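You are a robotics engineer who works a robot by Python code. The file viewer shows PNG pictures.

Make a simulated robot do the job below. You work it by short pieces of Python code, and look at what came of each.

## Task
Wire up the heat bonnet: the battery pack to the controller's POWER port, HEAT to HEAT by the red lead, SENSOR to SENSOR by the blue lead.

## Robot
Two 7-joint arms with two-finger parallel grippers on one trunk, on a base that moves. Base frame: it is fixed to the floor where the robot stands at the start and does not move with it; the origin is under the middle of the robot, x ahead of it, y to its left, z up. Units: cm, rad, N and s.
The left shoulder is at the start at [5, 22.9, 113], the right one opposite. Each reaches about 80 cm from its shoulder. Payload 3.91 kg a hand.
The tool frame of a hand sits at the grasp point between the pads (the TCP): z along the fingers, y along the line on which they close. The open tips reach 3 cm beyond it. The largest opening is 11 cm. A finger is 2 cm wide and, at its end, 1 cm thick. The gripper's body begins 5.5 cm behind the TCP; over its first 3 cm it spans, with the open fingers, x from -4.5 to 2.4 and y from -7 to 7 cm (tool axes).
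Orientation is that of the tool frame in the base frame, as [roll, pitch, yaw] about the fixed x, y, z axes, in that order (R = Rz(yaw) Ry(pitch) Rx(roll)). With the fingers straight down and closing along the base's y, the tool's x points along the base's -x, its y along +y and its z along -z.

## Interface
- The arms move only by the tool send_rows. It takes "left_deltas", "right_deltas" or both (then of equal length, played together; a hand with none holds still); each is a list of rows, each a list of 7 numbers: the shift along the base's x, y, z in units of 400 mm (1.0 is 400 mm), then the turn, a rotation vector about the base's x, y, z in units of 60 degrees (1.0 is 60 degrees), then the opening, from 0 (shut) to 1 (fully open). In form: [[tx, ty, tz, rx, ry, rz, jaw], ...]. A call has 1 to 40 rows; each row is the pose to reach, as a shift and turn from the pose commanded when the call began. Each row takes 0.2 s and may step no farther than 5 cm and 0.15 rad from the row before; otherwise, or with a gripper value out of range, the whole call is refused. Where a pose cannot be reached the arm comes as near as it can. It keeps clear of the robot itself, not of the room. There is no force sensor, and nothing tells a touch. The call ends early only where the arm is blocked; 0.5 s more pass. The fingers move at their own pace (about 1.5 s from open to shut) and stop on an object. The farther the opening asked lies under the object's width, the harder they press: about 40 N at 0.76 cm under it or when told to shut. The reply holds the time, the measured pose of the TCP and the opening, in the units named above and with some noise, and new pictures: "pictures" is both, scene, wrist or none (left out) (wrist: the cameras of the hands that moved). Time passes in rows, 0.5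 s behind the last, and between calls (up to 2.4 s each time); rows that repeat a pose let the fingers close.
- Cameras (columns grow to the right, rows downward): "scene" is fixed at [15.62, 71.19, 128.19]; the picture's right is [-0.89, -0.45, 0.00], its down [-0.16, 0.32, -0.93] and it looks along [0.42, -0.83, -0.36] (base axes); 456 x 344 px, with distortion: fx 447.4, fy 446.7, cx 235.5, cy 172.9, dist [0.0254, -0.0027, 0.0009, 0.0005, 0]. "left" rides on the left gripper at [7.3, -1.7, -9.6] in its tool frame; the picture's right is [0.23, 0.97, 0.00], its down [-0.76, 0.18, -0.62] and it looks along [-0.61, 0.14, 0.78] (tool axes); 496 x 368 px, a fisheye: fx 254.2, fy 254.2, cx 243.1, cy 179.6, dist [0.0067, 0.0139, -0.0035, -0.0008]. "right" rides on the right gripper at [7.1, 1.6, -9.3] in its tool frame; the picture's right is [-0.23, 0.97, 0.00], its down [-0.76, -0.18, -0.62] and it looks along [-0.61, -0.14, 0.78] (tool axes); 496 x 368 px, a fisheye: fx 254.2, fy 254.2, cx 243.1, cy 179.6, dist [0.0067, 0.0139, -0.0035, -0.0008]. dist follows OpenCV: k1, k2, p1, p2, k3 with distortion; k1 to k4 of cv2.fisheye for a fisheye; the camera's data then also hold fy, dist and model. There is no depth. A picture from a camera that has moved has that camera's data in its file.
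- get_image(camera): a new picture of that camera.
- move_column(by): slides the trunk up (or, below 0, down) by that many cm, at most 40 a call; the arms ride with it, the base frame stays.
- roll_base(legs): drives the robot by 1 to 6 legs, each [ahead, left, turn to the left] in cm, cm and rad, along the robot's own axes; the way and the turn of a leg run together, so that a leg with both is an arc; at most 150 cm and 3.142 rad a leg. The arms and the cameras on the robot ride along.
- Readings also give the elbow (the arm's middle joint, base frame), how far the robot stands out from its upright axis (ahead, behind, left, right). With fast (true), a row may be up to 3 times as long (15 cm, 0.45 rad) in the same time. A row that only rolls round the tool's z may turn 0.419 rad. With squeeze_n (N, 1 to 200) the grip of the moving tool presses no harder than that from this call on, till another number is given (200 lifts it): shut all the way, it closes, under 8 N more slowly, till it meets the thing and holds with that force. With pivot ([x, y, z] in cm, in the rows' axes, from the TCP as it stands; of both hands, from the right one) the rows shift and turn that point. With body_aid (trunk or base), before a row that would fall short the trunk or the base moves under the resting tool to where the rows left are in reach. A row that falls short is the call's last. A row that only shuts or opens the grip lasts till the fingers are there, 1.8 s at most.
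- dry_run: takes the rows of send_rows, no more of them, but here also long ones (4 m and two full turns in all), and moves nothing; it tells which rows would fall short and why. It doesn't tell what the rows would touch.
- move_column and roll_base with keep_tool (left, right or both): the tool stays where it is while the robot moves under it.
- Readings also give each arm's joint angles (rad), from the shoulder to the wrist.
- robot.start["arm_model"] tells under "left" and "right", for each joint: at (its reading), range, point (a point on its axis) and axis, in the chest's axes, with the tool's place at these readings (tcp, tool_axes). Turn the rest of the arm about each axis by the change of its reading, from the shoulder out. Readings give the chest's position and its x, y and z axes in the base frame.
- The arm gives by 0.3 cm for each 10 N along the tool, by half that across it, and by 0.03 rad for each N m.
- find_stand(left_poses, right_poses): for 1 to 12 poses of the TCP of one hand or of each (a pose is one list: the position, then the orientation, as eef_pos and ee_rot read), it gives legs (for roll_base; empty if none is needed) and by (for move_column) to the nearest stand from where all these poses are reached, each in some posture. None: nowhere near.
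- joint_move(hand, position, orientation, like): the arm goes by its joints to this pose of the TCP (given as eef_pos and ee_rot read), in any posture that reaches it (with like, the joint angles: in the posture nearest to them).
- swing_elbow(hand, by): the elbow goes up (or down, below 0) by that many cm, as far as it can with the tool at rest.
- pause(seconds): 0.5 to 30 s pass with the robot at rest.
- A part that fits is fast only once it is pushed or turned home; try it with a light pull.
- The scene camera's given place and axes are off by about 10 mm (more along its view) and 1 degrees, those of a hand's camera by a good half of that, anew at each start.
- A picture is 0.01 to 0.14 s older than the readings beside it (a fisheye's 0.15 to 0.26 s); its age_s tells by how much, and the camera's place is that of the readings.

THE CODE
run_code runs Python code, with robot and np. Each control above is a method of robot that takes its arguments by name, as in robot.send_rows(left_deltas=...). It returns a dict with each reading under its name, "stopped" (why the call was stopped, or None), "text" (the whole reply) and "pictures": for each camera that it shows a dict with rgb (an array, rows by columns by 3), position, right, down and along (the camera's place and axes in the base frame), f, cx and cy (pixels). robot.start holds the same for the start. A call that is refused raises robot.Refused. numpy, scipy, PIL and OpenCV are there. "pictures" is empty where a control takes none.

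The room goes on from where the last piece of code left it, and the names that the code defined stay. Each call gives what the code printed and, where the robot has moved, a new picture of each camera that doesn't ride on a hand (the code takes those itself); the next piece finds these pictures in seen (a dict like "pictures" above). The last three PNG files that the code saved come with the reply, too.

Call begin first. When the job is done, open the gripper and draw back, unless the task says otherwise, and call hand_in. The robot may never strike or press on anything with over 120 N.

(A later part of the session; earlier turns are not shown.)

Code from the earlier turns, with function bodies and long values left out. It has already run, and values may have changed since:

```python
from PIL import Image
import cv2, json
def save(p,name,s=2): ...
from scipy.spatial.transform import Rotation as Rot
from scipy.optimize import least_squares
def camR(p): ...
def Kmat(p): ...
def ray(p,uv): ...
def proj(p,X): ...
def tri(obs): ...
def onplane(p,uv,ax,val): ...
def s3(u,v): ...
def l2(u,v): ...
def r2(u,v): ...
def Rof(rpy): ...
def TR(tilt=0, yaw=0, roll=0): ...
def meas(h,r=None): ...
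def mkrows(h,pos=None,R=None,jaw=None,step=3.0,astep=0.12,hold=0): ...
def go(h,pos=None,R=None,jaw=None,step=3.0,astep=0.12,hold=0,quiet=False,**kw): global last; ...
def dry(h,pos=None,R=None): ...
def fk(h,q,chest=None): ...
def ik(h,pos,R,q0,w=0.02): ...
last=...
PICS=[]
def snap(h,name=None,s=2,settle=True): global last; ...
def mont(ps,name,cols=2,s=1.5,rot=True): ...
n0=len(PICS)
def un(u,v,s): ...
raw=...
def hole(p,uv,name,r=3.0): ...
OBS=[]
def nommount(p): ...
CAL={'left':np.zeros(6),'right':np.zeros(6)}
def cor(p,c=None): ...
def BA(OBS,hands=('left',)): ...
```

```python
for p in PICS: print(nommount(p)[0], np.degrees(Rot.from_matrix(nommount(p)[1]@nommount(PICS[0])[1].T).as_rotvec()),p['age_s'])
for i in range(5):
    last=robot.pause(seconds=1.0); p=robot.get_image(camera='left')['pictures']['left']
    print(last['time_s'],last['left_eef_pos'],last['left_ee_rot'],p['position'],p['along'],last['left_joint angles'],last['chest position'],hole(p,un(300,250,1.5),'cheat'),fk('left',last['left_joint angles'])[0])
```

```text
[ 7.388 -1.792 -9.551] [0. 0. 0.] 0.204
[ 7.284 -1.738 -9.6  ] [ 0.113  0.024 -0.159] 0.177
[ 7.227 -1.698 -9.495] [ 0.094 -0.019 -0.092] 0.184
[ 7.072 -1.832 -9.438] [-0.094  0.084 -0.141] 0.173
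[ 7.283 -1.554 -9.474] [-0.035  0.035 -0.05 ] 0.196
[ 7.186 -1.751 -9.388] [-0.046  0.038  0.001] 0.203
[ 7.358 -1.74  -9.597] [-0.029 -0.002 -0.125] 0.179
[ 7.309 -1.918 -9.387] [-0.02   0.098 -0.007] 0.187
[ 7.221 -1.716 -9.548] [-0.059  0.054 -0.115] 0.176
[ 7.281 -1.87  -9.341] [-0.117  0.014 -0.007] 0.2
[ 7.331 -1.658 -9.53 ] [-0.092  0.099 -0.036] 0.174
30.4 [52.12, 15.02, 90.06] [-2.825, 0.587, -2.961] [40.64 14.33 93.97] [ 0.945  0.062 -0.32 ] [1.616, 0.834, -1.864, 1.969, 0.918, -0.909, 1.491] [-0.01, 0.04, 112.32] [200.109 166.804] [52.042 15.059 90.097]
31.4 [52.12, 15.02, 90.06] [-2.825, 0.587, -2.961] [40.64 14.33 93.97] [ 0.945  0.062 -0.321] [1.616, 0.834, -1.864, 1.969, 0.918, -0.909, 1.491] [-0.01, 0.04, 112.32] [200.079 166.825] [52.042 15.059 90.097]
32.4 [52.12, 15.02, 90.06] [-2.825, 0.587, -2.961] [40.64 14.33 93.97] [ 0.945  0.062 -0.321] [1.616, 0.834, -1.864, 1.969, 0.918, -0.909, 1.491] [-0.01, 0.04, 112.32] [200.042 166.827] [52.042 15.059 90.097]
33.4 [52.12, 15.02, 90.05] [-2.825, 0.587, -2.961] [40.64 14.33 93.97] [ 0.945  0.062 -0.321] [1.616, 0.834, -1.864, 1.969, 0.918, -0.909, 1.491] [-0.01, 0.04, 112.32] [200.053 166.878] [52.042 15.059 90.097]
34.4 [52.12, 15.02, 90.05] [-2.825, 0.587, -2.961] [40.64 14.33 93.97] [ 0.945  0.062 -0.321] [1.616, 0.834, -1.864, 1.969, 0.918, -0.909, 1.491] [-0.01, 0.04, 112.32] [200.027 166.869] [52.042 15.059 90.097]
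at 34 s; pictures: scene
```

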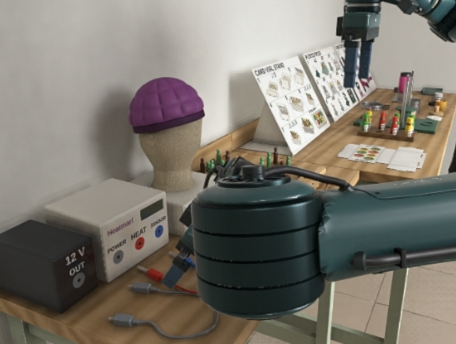

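```python
cm=[([50,22,95],TR(10)),([54,22,88],TR(20)),([54,11,88],TR(20)),([57,12,88],TR(35)),([55,4,89],TR(35,-10)),([53,2,92],TR(25,20)),([56,17,89],TR(35,20)),([56,21,88],TR(35,-20)),([58,23,88],TR(35,0)),([55,15,96],TR(25,0,15)),([52,15,90],TR(35,0,-15))]
mt=np.mean([nommount(p)[0] for p in PICS],0); mR=Rot.from_matrix([nommount(p)[1] for p in PICS]).mean().as_matrix(); print(mt,mR)
PICS0=list(PICS)
def withpose(p,tp,tR):
    q=dict(p); q['position']=np.array(tp)+tR@mt; q['right'],q['down'],q['along']=(tR@mR).T; return q
for p,c in zip(PICS0,cm):
    Rc=camR(p)@mR.T
    print('cam-derived tcp err',p['position']-Rc@mt-c[0],np.degrees(Rot.from_matrix(Rc@c[1].T).as_rotvec()),' reading err',p['tp']-c[0],np.degrees(Rot.from_matrix(p['tR']@c[1].T).as_rotvec()))
for nm,ps in [('tcp',[withpose(p,p['tp'],p['tR']) for p in PICS0]),('cmd',[withpose(p,*c) for p,c in zip(PICS0,cm)])]:
    print(nm); PICS=ps; CAL['left']=np.zeros(6); BA(OBS)
PICS=PICS0
```

```text
[ 7.267 -1.752 -9.486] [[ 0.228 -0.762 -0.607]
 [ 0.974  0.179  0.141]
 [ 0.001 -0.623  0.782]]
cam-derived tcp err [-0.203  0.027 -0.082] [ 0.189  0.049 -0.011]  reading err [-0.08  0.08 -0.13] [0.203 0.088 0.059]
cam-derived tcp err [0.066 0.031 0.169] [-0.13   0.047  0.085]  reading err [0.12 0.03 0.07] [0.032 0.061 0.046]
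cam-derived tcp err [-0.148  0.127  0.348] [-0.089  0.003  0.029]  reading err [-0.19  0.09  0.32] [0.032 0.061 0.046]
cam-derived tcp err [ 0.071 -0.079  0.314] [ 0.088 -0.02   0.118]  reading err [-0.11 -0.02  0.25] [ 0.075 -0.065  0.018]
cam-derived tcp err [ 0.319 -0.006 -0.037] [ 0.088 -0.026  0.213]  reading err [ 0.29 -0.2  -0.02] [ 0.072 -0.02   0.221]
cam-derived tcp err [ 0.061 -0.015  0.137] [-0.108  0.041 -0.085]  reading err [-0.05 -0.05  0.19] [-0.153  0.026 -0.033]
cam-derived tcp err [ 0.155 -0.107  0.176] [ 0.279  0.049 -0.104]  reading err [ 0.29 -0.08  0.13] [ 0.294  0.098 -0.154]
cam-derived tcp err [-0.11  -0.042  0.033] [ 0.139 -0.057  0.003]  reading err [-0.07  0.13  0.15] [ 0.092 -0.103  0.055]
cam-derived tcp err [-0.08   0.057  0.054] [-0.076  0.008 -0.199]  reading err [-0.08  0.01 -0.02] [-0.075 -0.008 -0.258]
cam-derived tcp err [-0.007 -0.063  0.186] [ 0.052 -0.099  0.217]  reading err [-0.06  0.01  0.34] [-0.055 -0.08   0.238]
cam-derived tcp err [0.028 0.114 0.013] [0.048 0.069 0.058]  reading err [0.11 0.02 0.05] [-0.024  0.007  0.061]
tcp
rms 0.32148672124635935
left [0.589 0.223 0.111] [-0.358  0.087  0.367] sd [0.088 0.105 0.054] [0.134 0.132 0.077]
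bat [67.355 25.863 86.194] [0.08  0.071 0.09 ]
bheat [ 63.33  -12.435  86.187] [0.096 0.087 0.101]
bsens [63.378 -4.445 86.171] [0.102 0.094 0.088]
cheat [66.038 12.03  86.195] [0.065 0.067 0.086]
csens [65.564  6.542 86.222] [0.065 0.067 0.085]
pow [66.392 17.516 86.207] [0.059 0.066 0.083]
big (9, 'bsens') [ 1.123 -0.444]
cmd
rms 0.9358097250281286
left [0.329 0.286 0.007] [-0.143  1.046  0.637] sd [0.099 0.112 0.072] [0.159 0.166 0.135]
bat [66.738 25.835 86.286] [0.106 0.073 0.09 ]
bheat [ 63.561 -12.322  85.768] [0.147 0.112 0.126]
bsens [63.525 -4.396 85.824] [0.14  0.11  0.097]
cheat [65.839 12.12  86.01 ] [0.108 0.075 0.085]
csens [65.432  6.704 86.068] [0.094 0.078 0.084]
pow [66.136 17.601 86.09 ] [0.078 0.073 0.081]
big (3, 'csens') [0.105 1.078]
big (4, 'bsens') [ 0.092 -1.667]
big (4, 'csens') [-1.289 -1.228]
big (4, 'bat') [-2.124 -0.779]
big (5, 'cheat') [-1.018 -0.658]
big (6, 'pow') [-1.222  0.015]
big (6, 'bat') [-1.015  1.39 ]
big (7, 'bat') [-0.003  1.01 ]
big (8, 'csens') [-1.521 -1.283]
big (8, 'pow') [-0.385 -1.696]
big (9, 'bsens') [0.23  1.486]
big (10, 'bheat') [1.268 0.468]
big (0, 'bsens') [ 0.054 -1.79 ]
big (0, 'cheat') [ 0.246 -2.792]
big (0, 'pow') [ 0.353 -2.744]
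big (0, 'bat') [ 0.434 -2.913]
big (2, 'bsens') [-1.161  1.003]
big (2, 'csens') [1.005 1.495]
big (2, 'cheat') [1.422 0.545]
big (2, 'pow') [1.963 0.633]
at 34 s; pictures: none, as the robot has not moved
```

```python
NOM={'left':(mt.copy(),mR.copy())}
def cor(p,c=None):
    if p['hand']=='scene': 
        c=CAL['scene'] if c is None else c
        pos=p['position']; Rc=camR(p); U,_,Vt=np.linalg.svd(Rc); Rc=U@Vt
    else:
        c=CAL[p['hand']] if c is None else c
        t,Rm=NOM[p['hand']]; pos=p['tp']+p['tR']@t; Rc=p['tR']@Rm
    q=dict(p); q['position']=pos+Rc@c[:3]; q['right'],q['down'],q['along']=(Rc@Rot.from_rotvec(c[3:]).as_matrix()).T
    return q
CAL['scene']=np.zeros(6); CAL['left']=np.zeros(6)
SOCK=BA(OBS)
def sample(p,X):
    uv=proj(cor(p),X).astype(np.float32)
    return cv2.remap(np.asarray(p['rgb']).astype(np.uint8),uv[...,0],uv[...,1],cv2.INTER_CUBIC)
def grid(x0,x1,y0,y1,z,ppc):
    xs=x1-(np.arange(int((x1-x0)*ppc))+.5)/ppc; ys=y1-(np.arange(int((y1-y0)*ppc))+.5)/ppc
    Y,X=np.meshgrid(ys,xs); return np.stack([X,Y,np.full_like(X,z)],-1)
def top(p,x0,x1,y0,y1,z,ppc=30,ticks=True):
    im=sample(p,grid(x0,x1,y0,y1,z,ppc)); im=np.clip(im.astype(float)*1.5,0,255).astype(np.uint8)
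    if ticks:
        for x in range(int(np.ceil(x0)),int(x1)+1):
            for y in range(int(np.ceil(y0)),int(y1)+1):
                cv2.circle(im,(int((y1-y)*ppc),int((x1-x)*ppc)),1,(255,255,0),-1)
            cv2.putText(im,str(x),(0,int((x1-x)*ppc)+4),0,0.35,(255,255,255),1)
        for y in range(int(np.ceil(y0)),int(y1)+1): cv2.putText(im,str(y),(int((y1-y)*ppc)-7,10),0,0.35,(255,255,255),1)
    return im
def hp(i): 
    g=i.astype(np.float32).mean(2); g=cv2.GaussianBlur(g,(0,0),2)-cv2.GaussianBlur(g,(0,0),12); g-=g.mean(); return g/np.linalg.norm(g)
for z in np.arange(81,83.1,0.2):
    a=[hp(sample(PICS[i],grid(53,62,20.5,25,z,10))) for i in (0,1,10,7)]
    b=[hp(sample(PICS[i],grid(54,61,0.5,5,z,10))) for i in (0,2,4,5)]
    print(round(z,1),np.mean([(a[i]*a[j]).sum() for i in range(4) for j in range(i)]),np.mean([(b[i]*b[j]).sum() for i in range(4) for j in range(i)]))
Image.fromarray(np.vstack([top(PICS[i],48,69,-15,32,82.7,22) for i in (0,2,10)])).save('a.png')
```

```text
rms 0.321486752282941
left [0.589 0.223 0.111] [-0.358  0.087  0.367] sd [0.088 0.105 0.054] [0.134 0.132 0.077]
bat [67.355 25.863 86.194] [0.08  0.071 0.09 ]
bheat [ 63.33  -12.435  86.187] [0.096 0.087 0.101]
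bsens [63.378 -4.445 86.171] [0.102 0.094 0.088]
cheat [66.038 12.03  86.195] [0.065 0.067 0.086]
csens [65.564  6.542 86.222] [0.065 0.067 0.085]
pow [66.392 17.516 86.207] [0.059 0.066 0.083]
big (9, 'bsens') [ 1.123 -0.444]
81.0 0.6488262 0.4224311
81.2 0.66392666 0.45949852
81.4 0.68115216 0.48240447
81.6 0.6952227 0.4964083
81.8 0.70254403 0.50827
82.0 0.6999547 0.5127259
82.2 0.69040304 0.50744575
82.4 0.6696956 0.49529758
82.6 0.63602716 0.47867754
82.8 0.5937882 0.45375958
83.0 0.5417055 0.42587504
at 34 s; pictures: a.png
```

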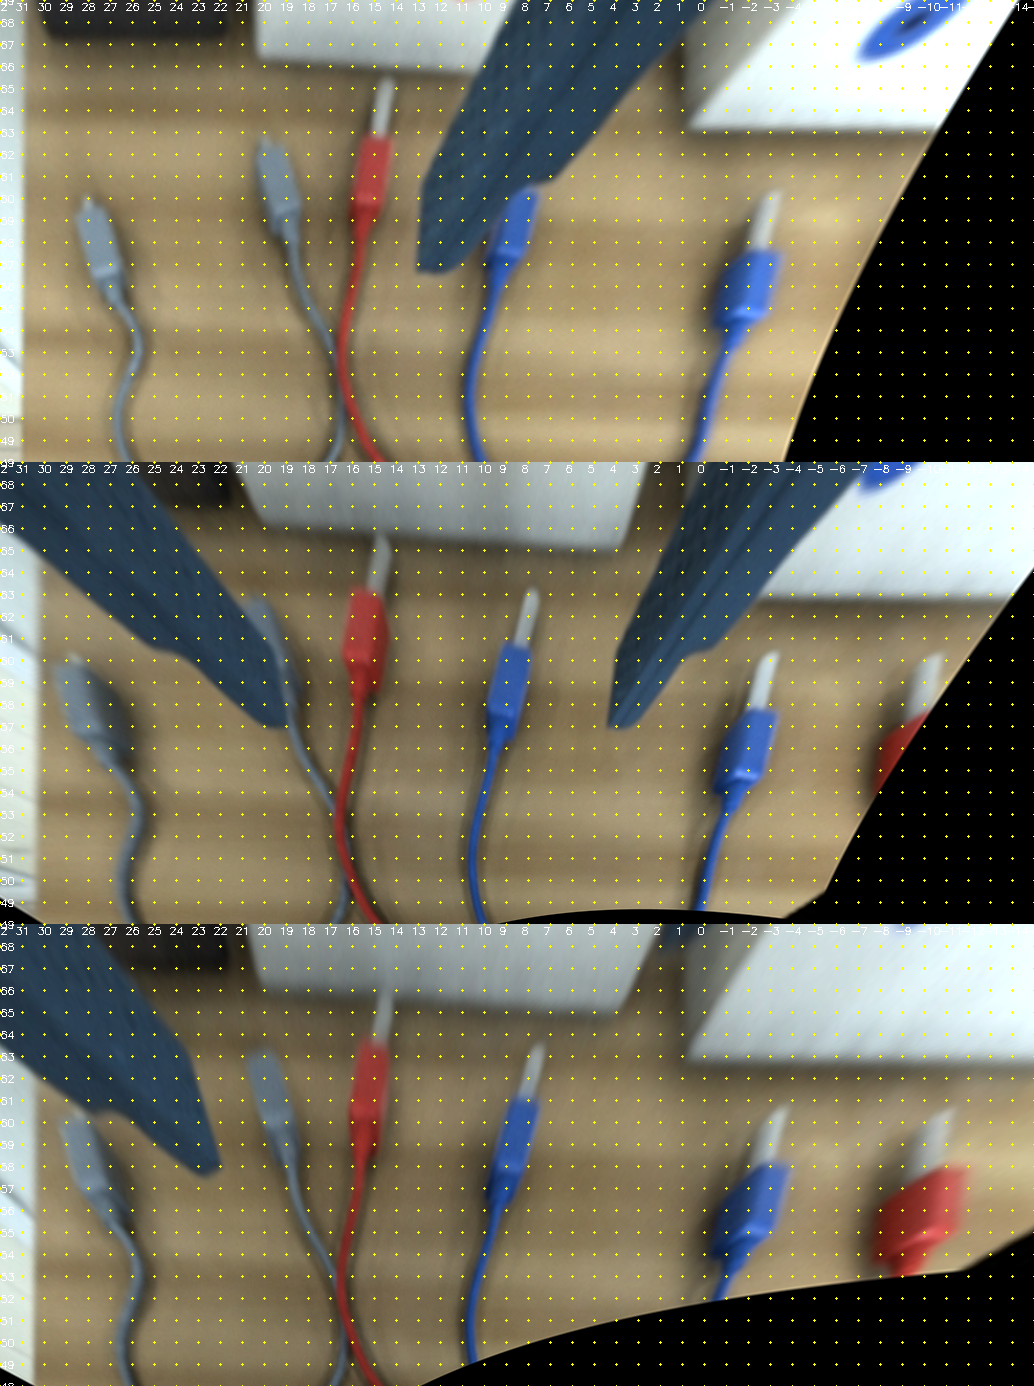

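```python
n0=len(PICS)
for pos,R in [([60,25,92],TR(0)),([61,15,93],TR(0))]:
    go('left',pos,R); p=snap('left')
go('left',[48,30,98],TR(15))
n1=len(PICS)
go('right',[46,-10,99],TR(10))
for pos,R in [([50,-7,93],TR(10)),([54,-8,89],TR(30)),([55,-3,89],TR(30,25)),([55,3,89],TR(30,10)),([54,-12,89],TR(30,-15)),([52,-6,94],TR(25,0,-15)),([52,-8,91],TR(35,0,15)),([58,8,89],TR(30,30))]:
    dry('right',pos,R)
```

```text
left t 36.0 at [59.94 24.98 92.01] err [-0.06 -0.02  0.01] rot err [-0.32   0.344 -0.205] w 10.98 stopped None
pic 11 left
left t 37.7 at [61.06 15.05 93.17] err [0.06 0.05 0.17] rot err [-0.091  0.057 -0.091] w 10.98 stopped None
pic 12 left
left t 40.0 at [47.87 30.02 98.02] err [-0.13  0.02  0.02] rot err [-0.033 -0.183 -0.043] w 10.98 stopped None
right t 42.1 at [ 45.82 -10.06  99.22] err [-0.18 -0.06  0.22] rot err [-0.09   0.031 -0.107] w 10.98 stopped None
every row is in reach
every row is in reach
every row is in reach
every row is in reach
every row is in reach
every row is in reach
every row is in reach
every row is in reach
at 42 s; pictures: scene
```

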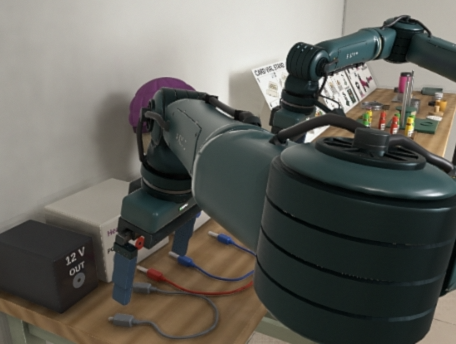

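```python
for pos,R in [([50,-7,93],TR(10)),([54,-8,90],TR(30)),([55,-3,90],TR(30,25)),([55,3,90],TR(30,10)),([58,8,90],TR(30,30)),([54,-10,90],TR(30,-15)),([52,-6,95],TR(25,0,-15)),([52,-8,92],TR(35,0,15))]:
    go('right',pos,R); p=snap('right')
NOM['right']=(np.mean([nommount(p)[0] for p in PICS[n1:]],0),Rot.from_matrix([nommount(p)[1] for p in PICS[n1:]]).mean().as_matrix())
print(NOM['right'])
mont(PICS[n1:n1+4],'a.png'); mont(PICS[n1+4:],'b.png')
Image.fromarray(np.hstack([top(PICS[11],54,69,17,31,82.7,45),top(PICS[12],54,69,6,22,82.7,45)])).save('c.png')
```

```text
right t 43.2 at [49.86 -7.18 93.09] err [-0.14 -0.18  0.09] rot err [-0.203  0.088 -0.127] w 10.98 stopped None
pic 13 right
right t 44.7 at [53.84 -8.03 90.13] err [-0.16 -0.03  0.13] rot err [ 0.128 -0.195 -0.189] w 10.98 stopped None
pic 14 right
right t 46.3 at [54.97 -2.98 89.96] err [-0.03  0.02 -0.04] rot err [-0.11   0.05  -0.145] w 10.98 stopped None
pic 15 right
right t 47.9 at [55.08  2.93 90.14] err [ 0.08 -0.07  0.14] rot err [ 0.052  0.16  -0.123] w 10.98 stopped None
pic 16 right
right t 49.4 at [58.11  7.92 90.01] err [ 0.11 -0.08  0.01] rot err [-0.006 -0.03  -0.184] w 10.98 stopped None
pic 17 right
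right t 51.7 at [ 53.98 -10.26  90.1 ] err [-0.02 -0.26  0.1 ] rot err [ 0.262 -0.094  0.058] w 10.98 stopped None
pic 18 right
right t 53.5 at [51.97 -5.98 94.99] err [-0.03  0.02 -0.01] rot err [ 0.263 -0.055 -0.202] w 10.98 stopped None
pic 19 right
right t 55.3 at [51.85 -7.94 91.99] err [-0.15  0.06 -0.01] rot err [ 0.237 -0.148 -0.131] w 10.98 stopped None
pic 20 right
(array([ 7.134,  1.671, -9.251]), array([[-0.228, -0.762, -0.606],
       [ 0.974, -0.178, -0.142],
       [ 0.   , -0.623,  0.782]]))
at 56 s; pictures: scene, a.png, b.png, c.png
```

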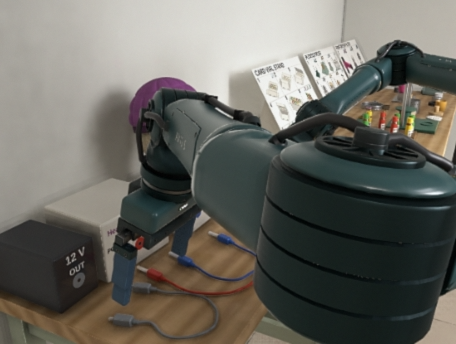

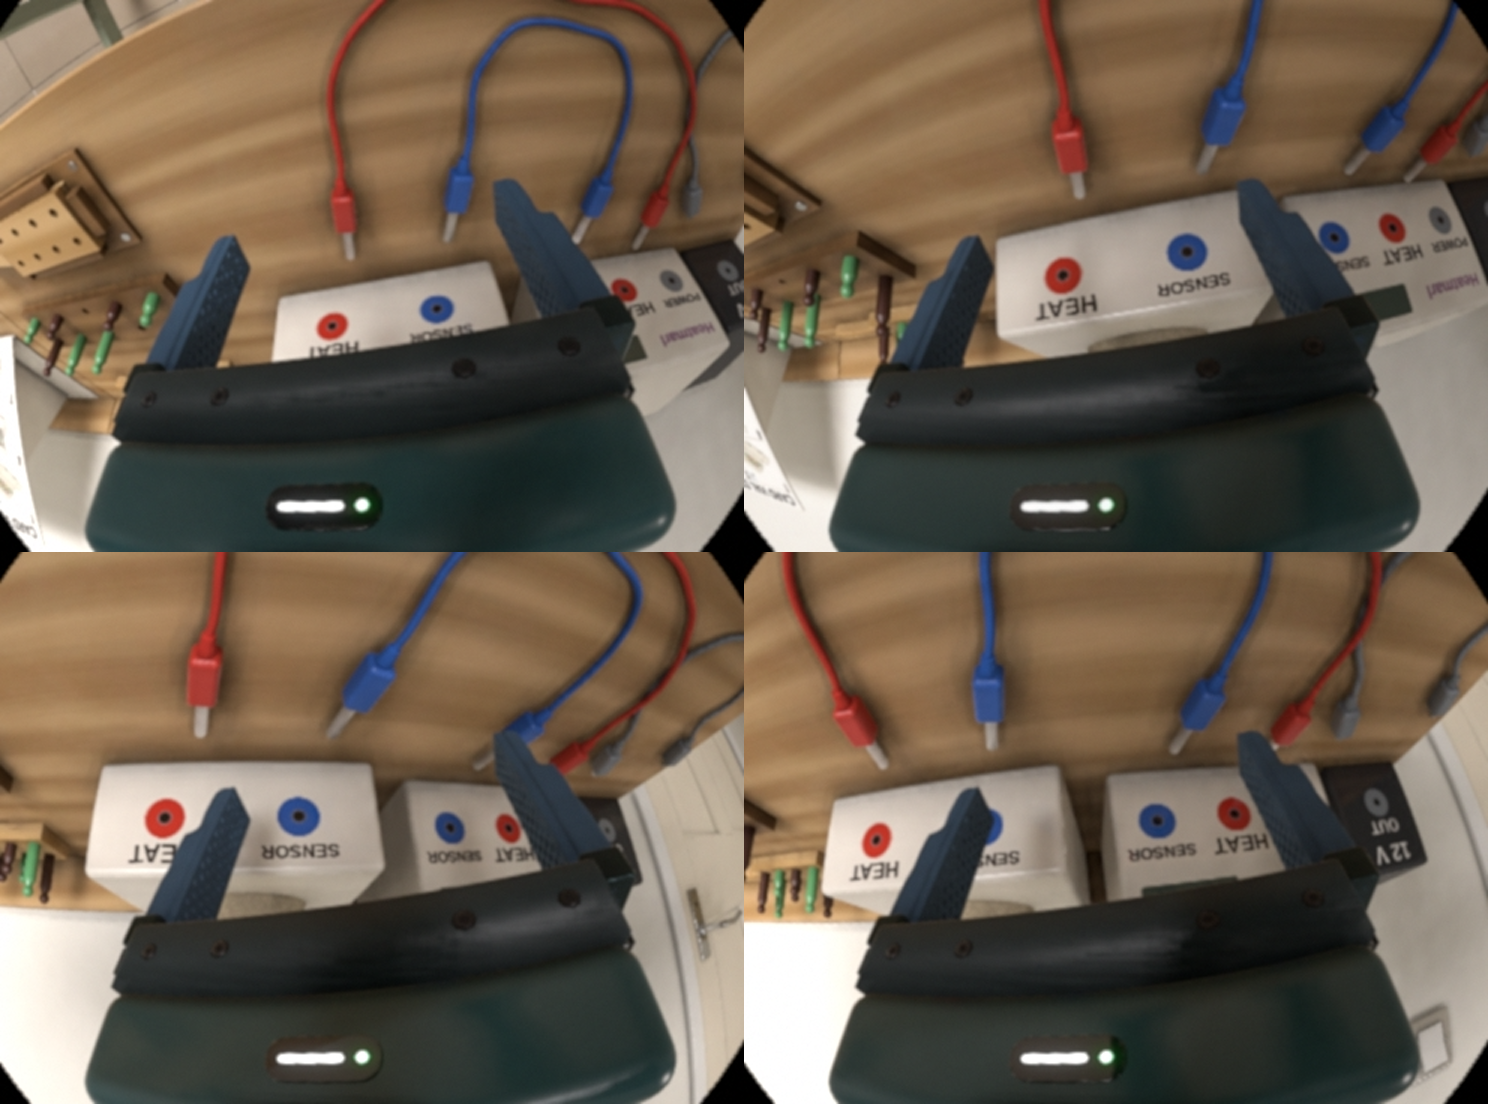

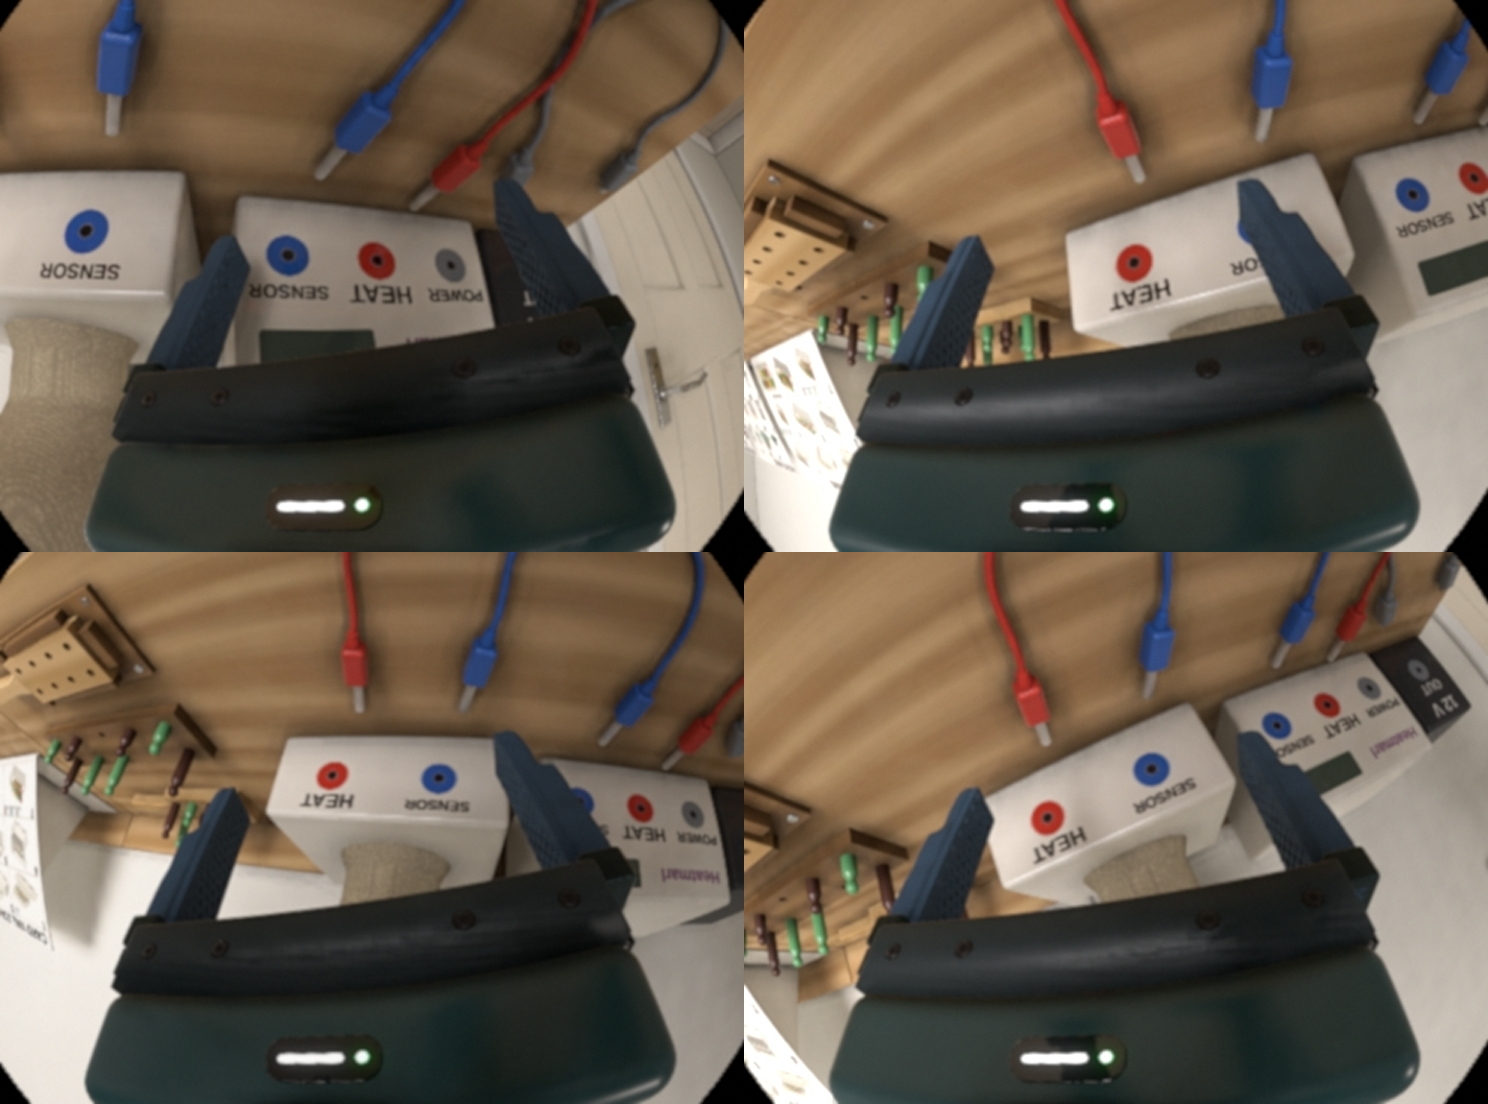

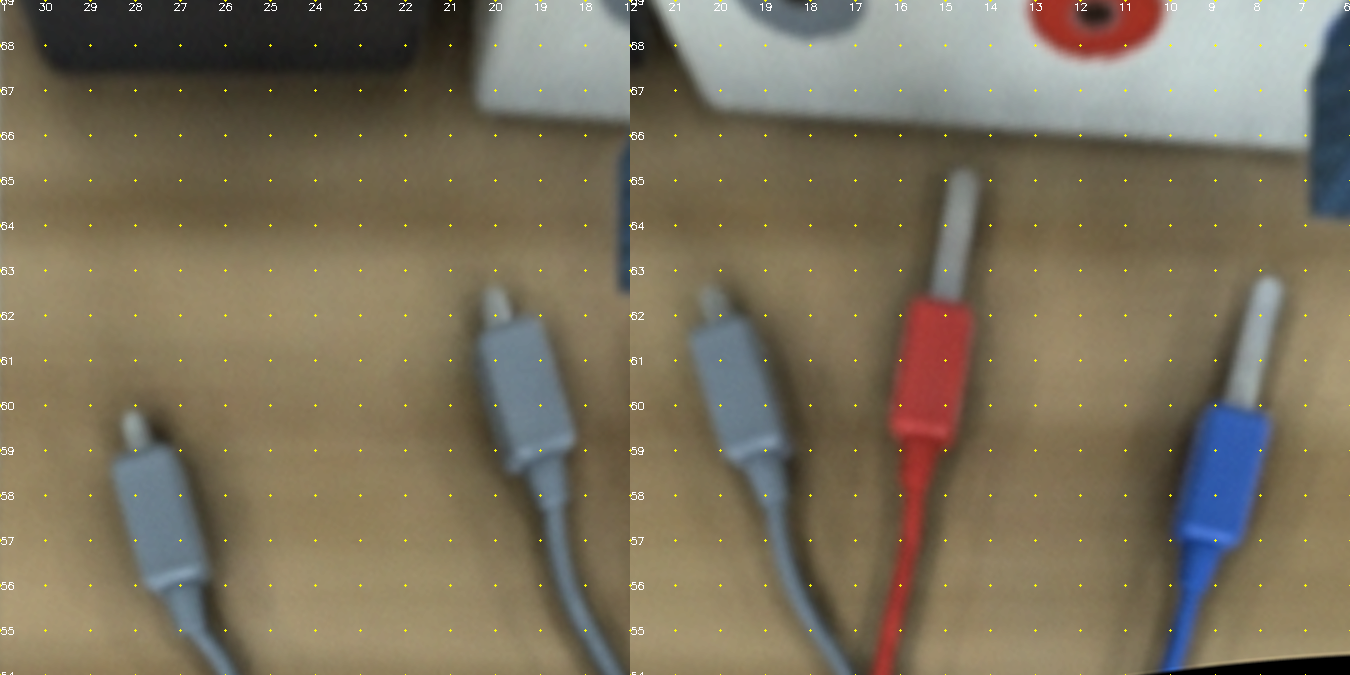

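```python
raw2={13:dict(bheat=(332,326),bsens=(437,309),cheat=(624,290),pow=(671,280)),
14:dict(bheat=(319,274),bsens=(443,251),csens=(590,237),cheat=(648,227),pow=(696,219)),
15:dict(bheat=(164,265),bsens=(298,264),csens=(450,276),cheat=(508,276)),
16:dict(bheat=(132,288),csens=(413,269),cheat=(490,261),bat=(632,250)),
17:dict(bsens=(86,230),csens=(287,255),cheat=(377,260),pow=(451,264)),
18:dict(bheat=(390,262),csens=(668,194)),
19:dict(bheat=(332,223),bsens=(438,226),cheat=(640,256),pow=(692,262)),
20:dict(bheat=(303,265),bsens=(407,217),csens=(532,173),cheat=(583,153),pow=(625,136),bat=(674,118))}
for i,d in raw2.items():
    for n,uv in d.items():
        u=un(*uv,1.5); h=hole(PICS[i],u,n); OBS.append((i,n,h))
        if np.linalg.norm(h-u)>1: print('moved',i,n,h-u)
for i,n in [(11,'bat'),(11,'pow'),(12,'cheat'),(12,'pow')]:
    u=proj(cor(PICS[i]),SOCK[n]); h=hole(PICS[i],u,n); print(i,n,u,h-u); OBS.append((i,n,h))
SOCK=BA(OBS,('left','right'))
Image.fromarray(np.vstack([top(PICS[13],52,69,-18,12,82.1,40),top(PICS[19],52,69,-18,12,82.1,40)])).save('a.png')
Image.fromarray(np.vstack([top(PICS[11],62,70,2,32,82.1,40),top(PICS[12],62,70,2,32,82.1,40),top(PICS[9],62,70,2,32,82.1,40)])).save('b.png')
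mont(PICS[11:13],'c.png')
```

```text
11 bat [226.503 200.549] [0.535 0.32 ]
11 pow [129.091 174.528] [0.387 0.831]
12 cheat [185.52  161.417] [0.364 0.786]
12 pow [251.036 176.759] [0.065 0.75 ]
rms 0.3799544716733759
left [ 0.603 -0.     0.201] [-0.461  0.162  0.284] sd [0.065 0.069 0.04 ] [0.112 0.104 0.064]
right [ 0.342  0.067 -1.713] [ 0.293 -0.207 -0.134] sd [0.072 0.088 0.043] [0.16  0.13  0.065]
bat [67.317 25.891 85.994] [0.051 0.053 0.062]
bheat [ 63.354 -12.346  86.022] [0.082 0.06  0.063]
bsens [63.307 -4.333 86.021] [0.064 0.05  0.055]
cheat [66.032 12.069 85.991] [0.04  0.05  0.057]
csens [65.612  6.559 86.009] [0.051 0.049 0.057]
pow [66.401 17.551 85.994] [0.039 0.051 0.056]
big (9, 'bsens') [ 0.822 -0.784]
big (10, 'cheat') [1.069 0.165]
big (10, 'bat') [1.075 0.148]
big (18, 'csens') [ 1.373 -0.329]
at 56 s; pictures: a.png, b.png, c.png
```

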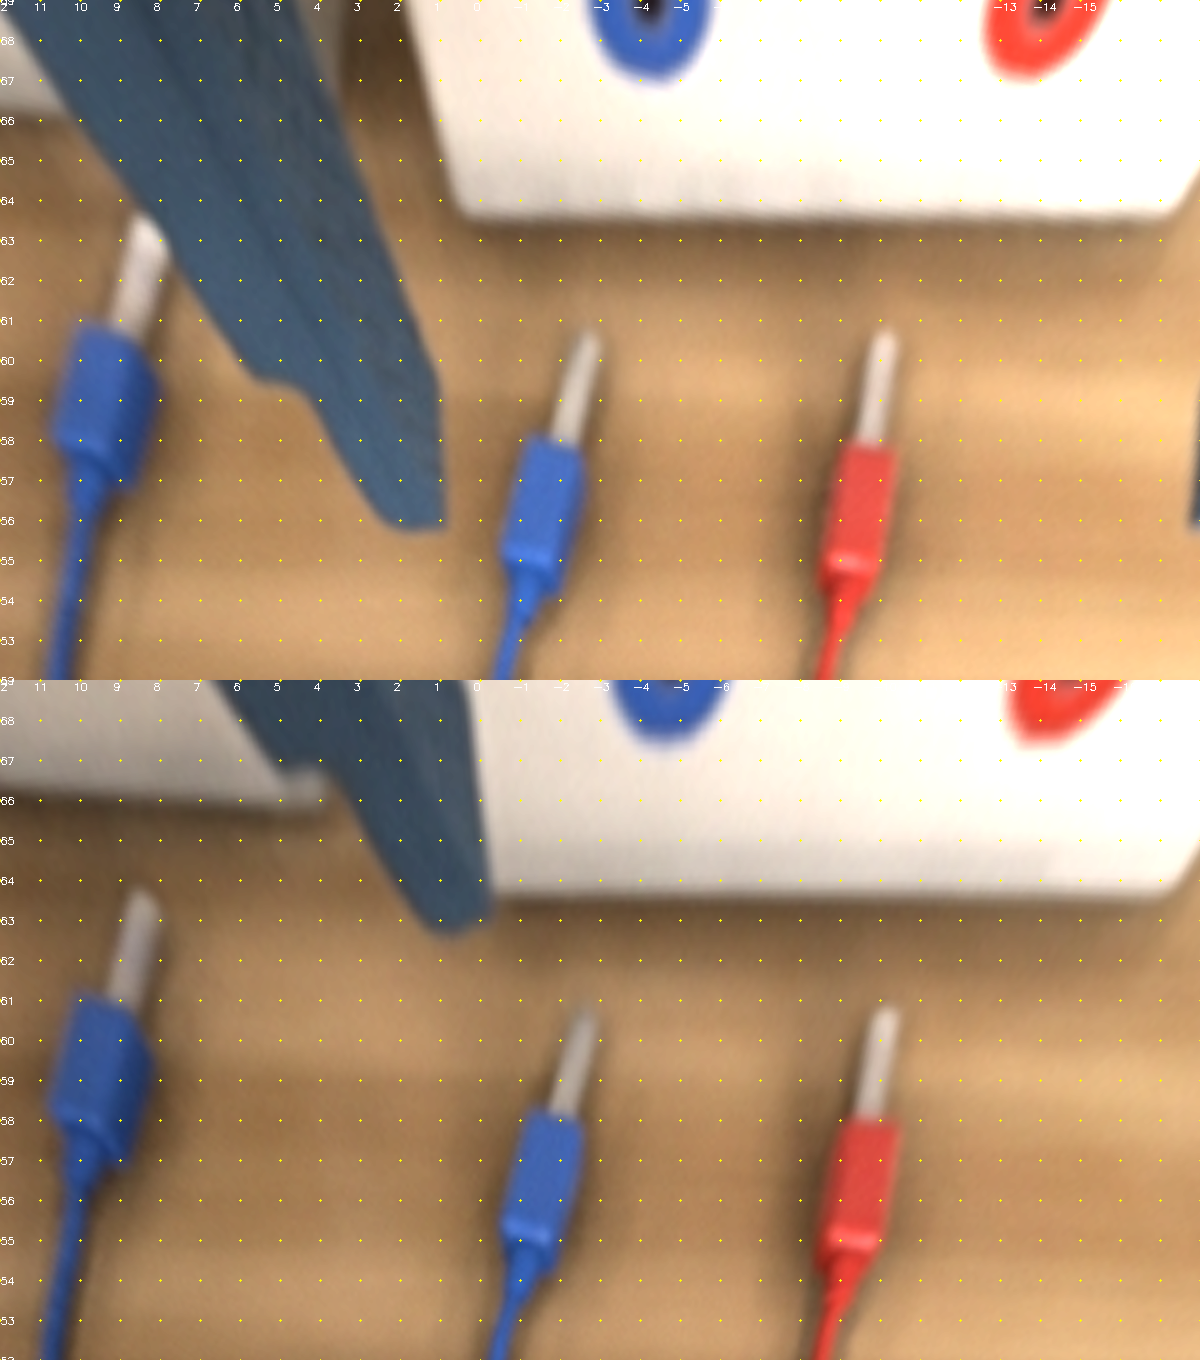

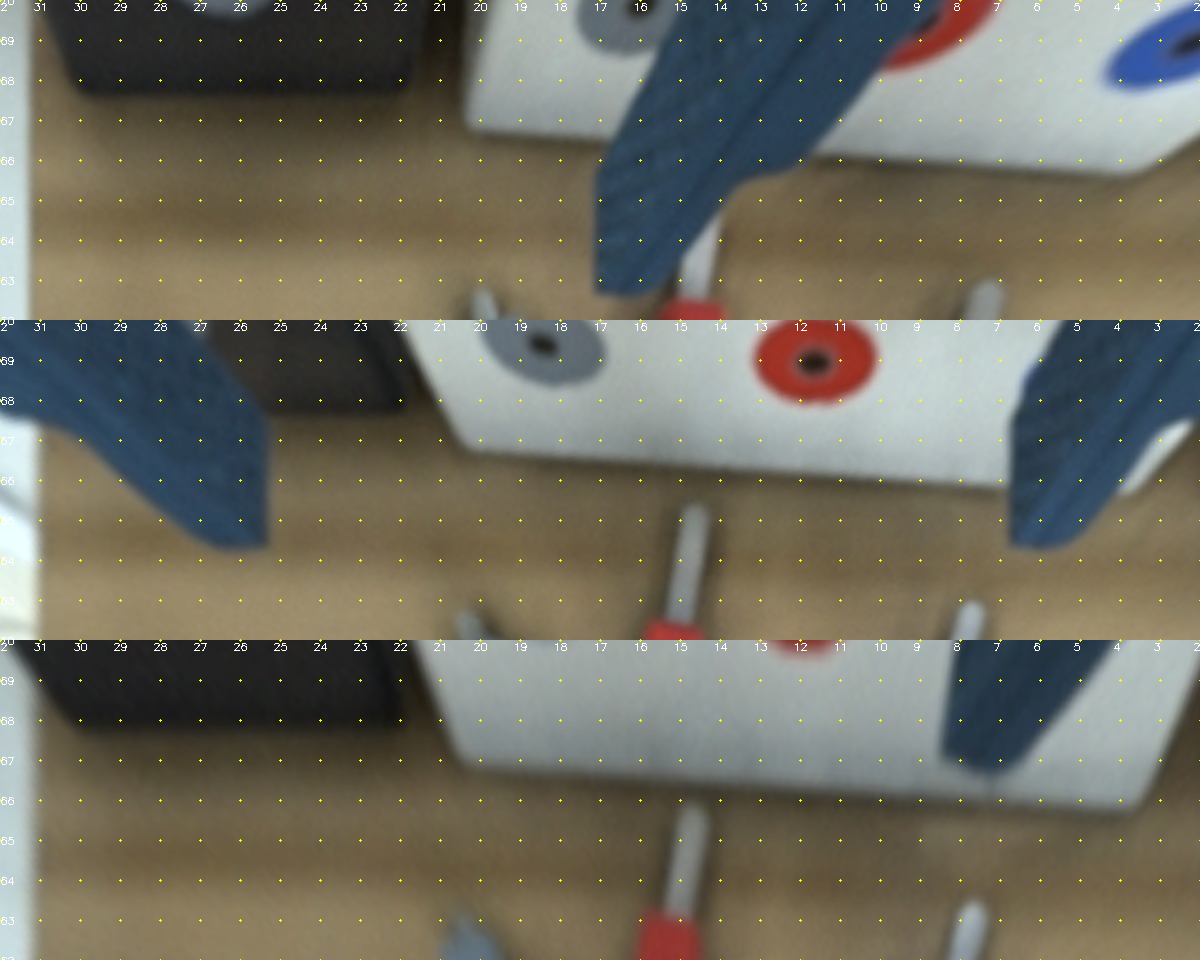

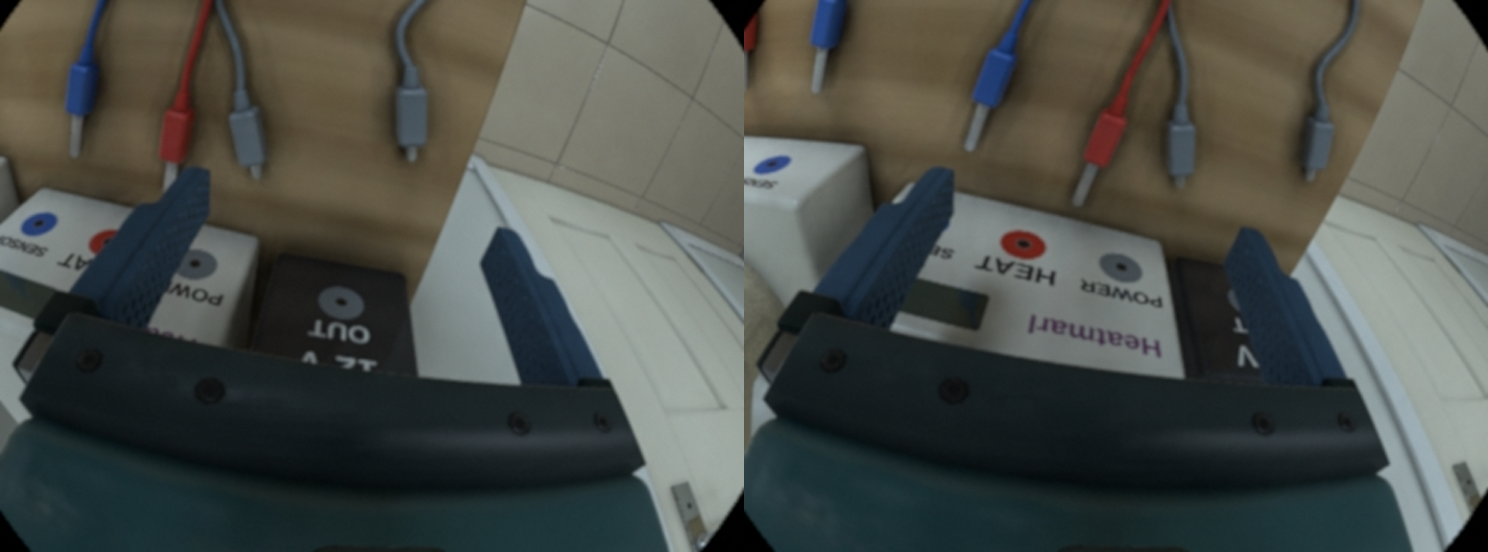

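```python
def tool2w(p,X): return p['tp']+np.array(X,float)@p['tR'].T
def zoom(p,c,half=(60,45),s=8,lines=(),pts=(),gain=1.5):
    im=np.asarray(p['rgb']).astype(np.uint8)
    x0=c[0]-half[0]; y0=c[1]-half[1]
    M=np.array([[s,0,-x0*s],[0,s,-y0*s]],float)
    o=cv2.warpAffine(im,M,(2*half[0]*s,2*half[1]*s),flags=cv2.INTER_CUBIC)
    o=np.clip(o.astype(float)*gain,0,255).astype(np.uint8)
    q=cor(p)
    for L in lines:
        uv=(proj(q,np.array(L))-[x0,y0])*s
        cv2.polylines(o,[np.round(uv*16).astype(np.int32)],False,(255,255,0),1,cv2.LINE_AA,4)
    for X in pts:
        uv=(proj(q,np.array(X))-[x0,y0])*s
        cv2.drawMarker(o,tuple(int(round(v)) for v in uv),(0,255,0),cv2.MARKER_CROSS,10,1)
    return o
def fingers(p):
    Ls=[]
    for sg in (-1,1):
        y=sg*p['w']/2
        Ls.append(tool2w(p,[[1,y,-3],[1,y,0],[1,y,3],[-1,y,3],[-1,y,0],[-1,y,-3]])); Ls.append(tool2w(p,[[1,y,3],[1,y+sg,3],[1,y+sg,1]]))
    return Ls
rows=[]
for i in (9,19):
    p=PICS[i]; rows.append(np.hstack([zoom(p,proj(cor(p),tool2w(p,[0,sg*5.5,1])),(45,40),7,fingers(p),gain=2) for sg in(-1,1)]))
Image.fromarray(np.vstack(rows)).save('a.png')
```

```text
at 56 s; pictures: a.png
```

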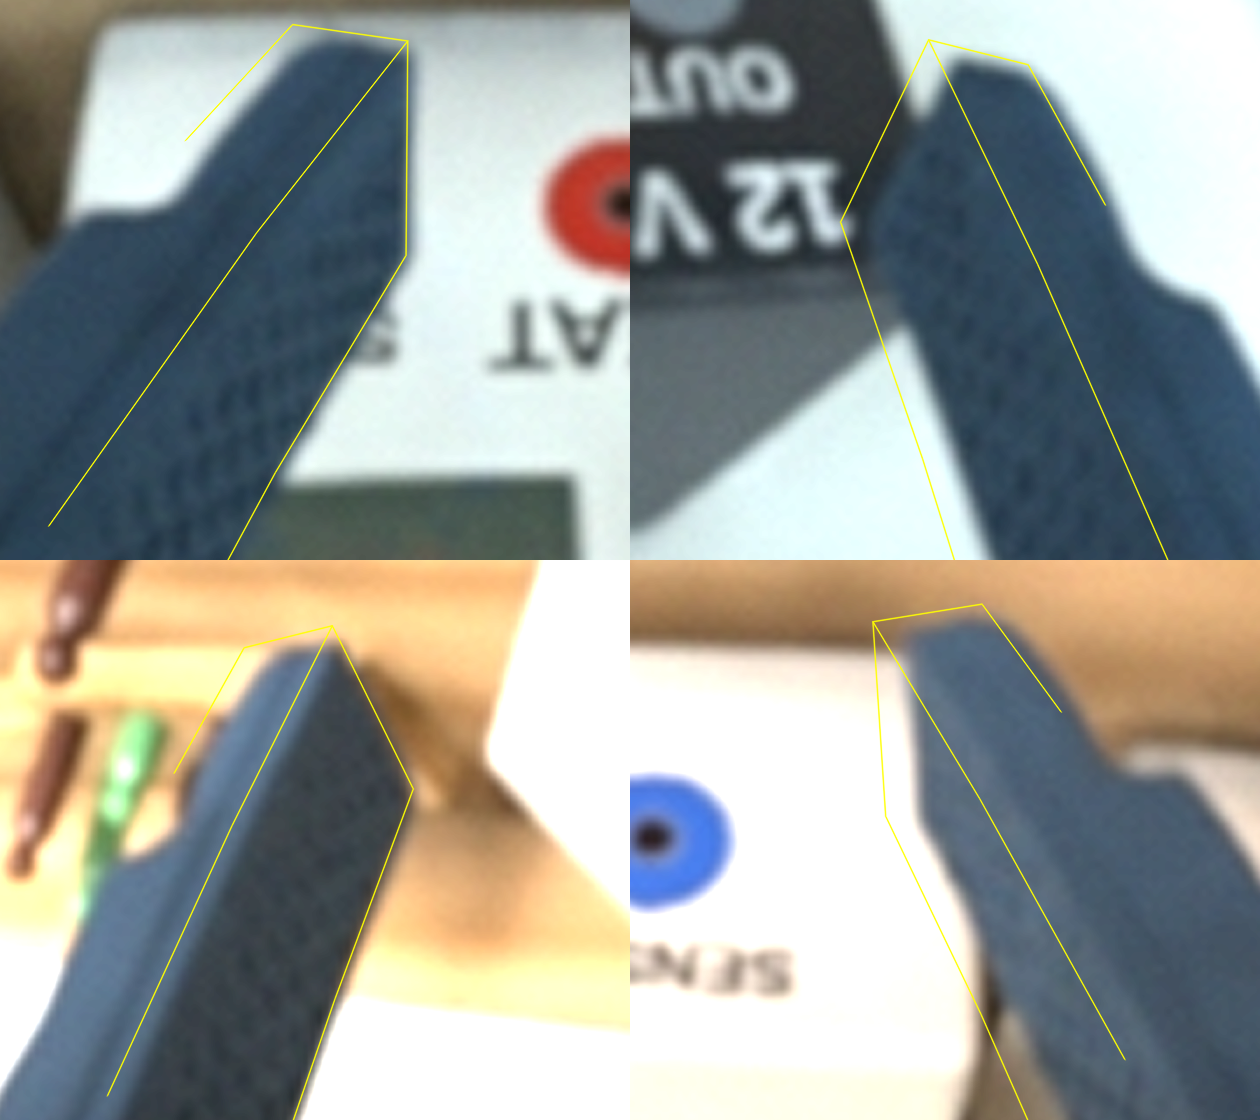

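```python
def Rp(yaw,pitch=0,roll=0): return Rot.from_euler('xyz',[roll,-pitch,yaw],degrees=True).as_matrix()
BW,BL=1.35,3.0
def plugl(C,R,kind):
    pl,pr=(0.95,0.275) if kind=='g' else (3.0,0.317)
    a,b=BL/2,BW/2
    Ls=[[[a,b,b],[a,-b,b],[-a,-b,b],[-a,b,b],[a,b,b]],[[-a,b,b],[-a,b,-b],[-a,-b,-b],[-a,-b,b]],[[-a,b,-b],[a,b,-b],[a,b,b]],[[-a,-b,-b],[a,-b,-b],[a,-b,b]],
        [[a,0,0],[a+pl,0,0]],[[a+pl-0.2,pr*np.cos(t),pr*np.sin(t)] for t in np.linspace(0,2*np.pi,17)]]
    return [np.array(C)+np.array(L)@R.T for L in Ls]
PL={'g1':([57.5,27.45,82.68],16),'g2':([60.3,19.5,82.68],15.5),'r1':([60.8,15.3,82.68],-9.5),'b1':([58.45,8.85,82.68],-13),'b2':([55.85,-1.6,82.68],-14),'r2':([55.8,-9.4,82.68],-9)}
def showplug(n,ids,s=6,half=(35,35)):
    C,y=PL[n]; R=Rp(y)
    return np.hstack([zoom(PICS[i],proj(cor(PICS[i]),np.array(C)+R[:,0]*(0.3 if n[0]=='g' else 1.3)),half,s,plugl(C,R,n[0])) for i in ids])
Image.fromarray(np.vstack([showplug('g1',[11,12,1,6]),showplug('g2',[11,12,1,7]),showplug('r1',[11,12,3,7])])).save('a.png')
Image.fromarray(np.vstack([showplug('b1',[12,2,16,17]),showplug('b2',[13,15,2,4]),showplug('r2',[13,15,18,4])])).save('b.png')
```

```text
at 56 s; pictures: a.png, b.png
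```

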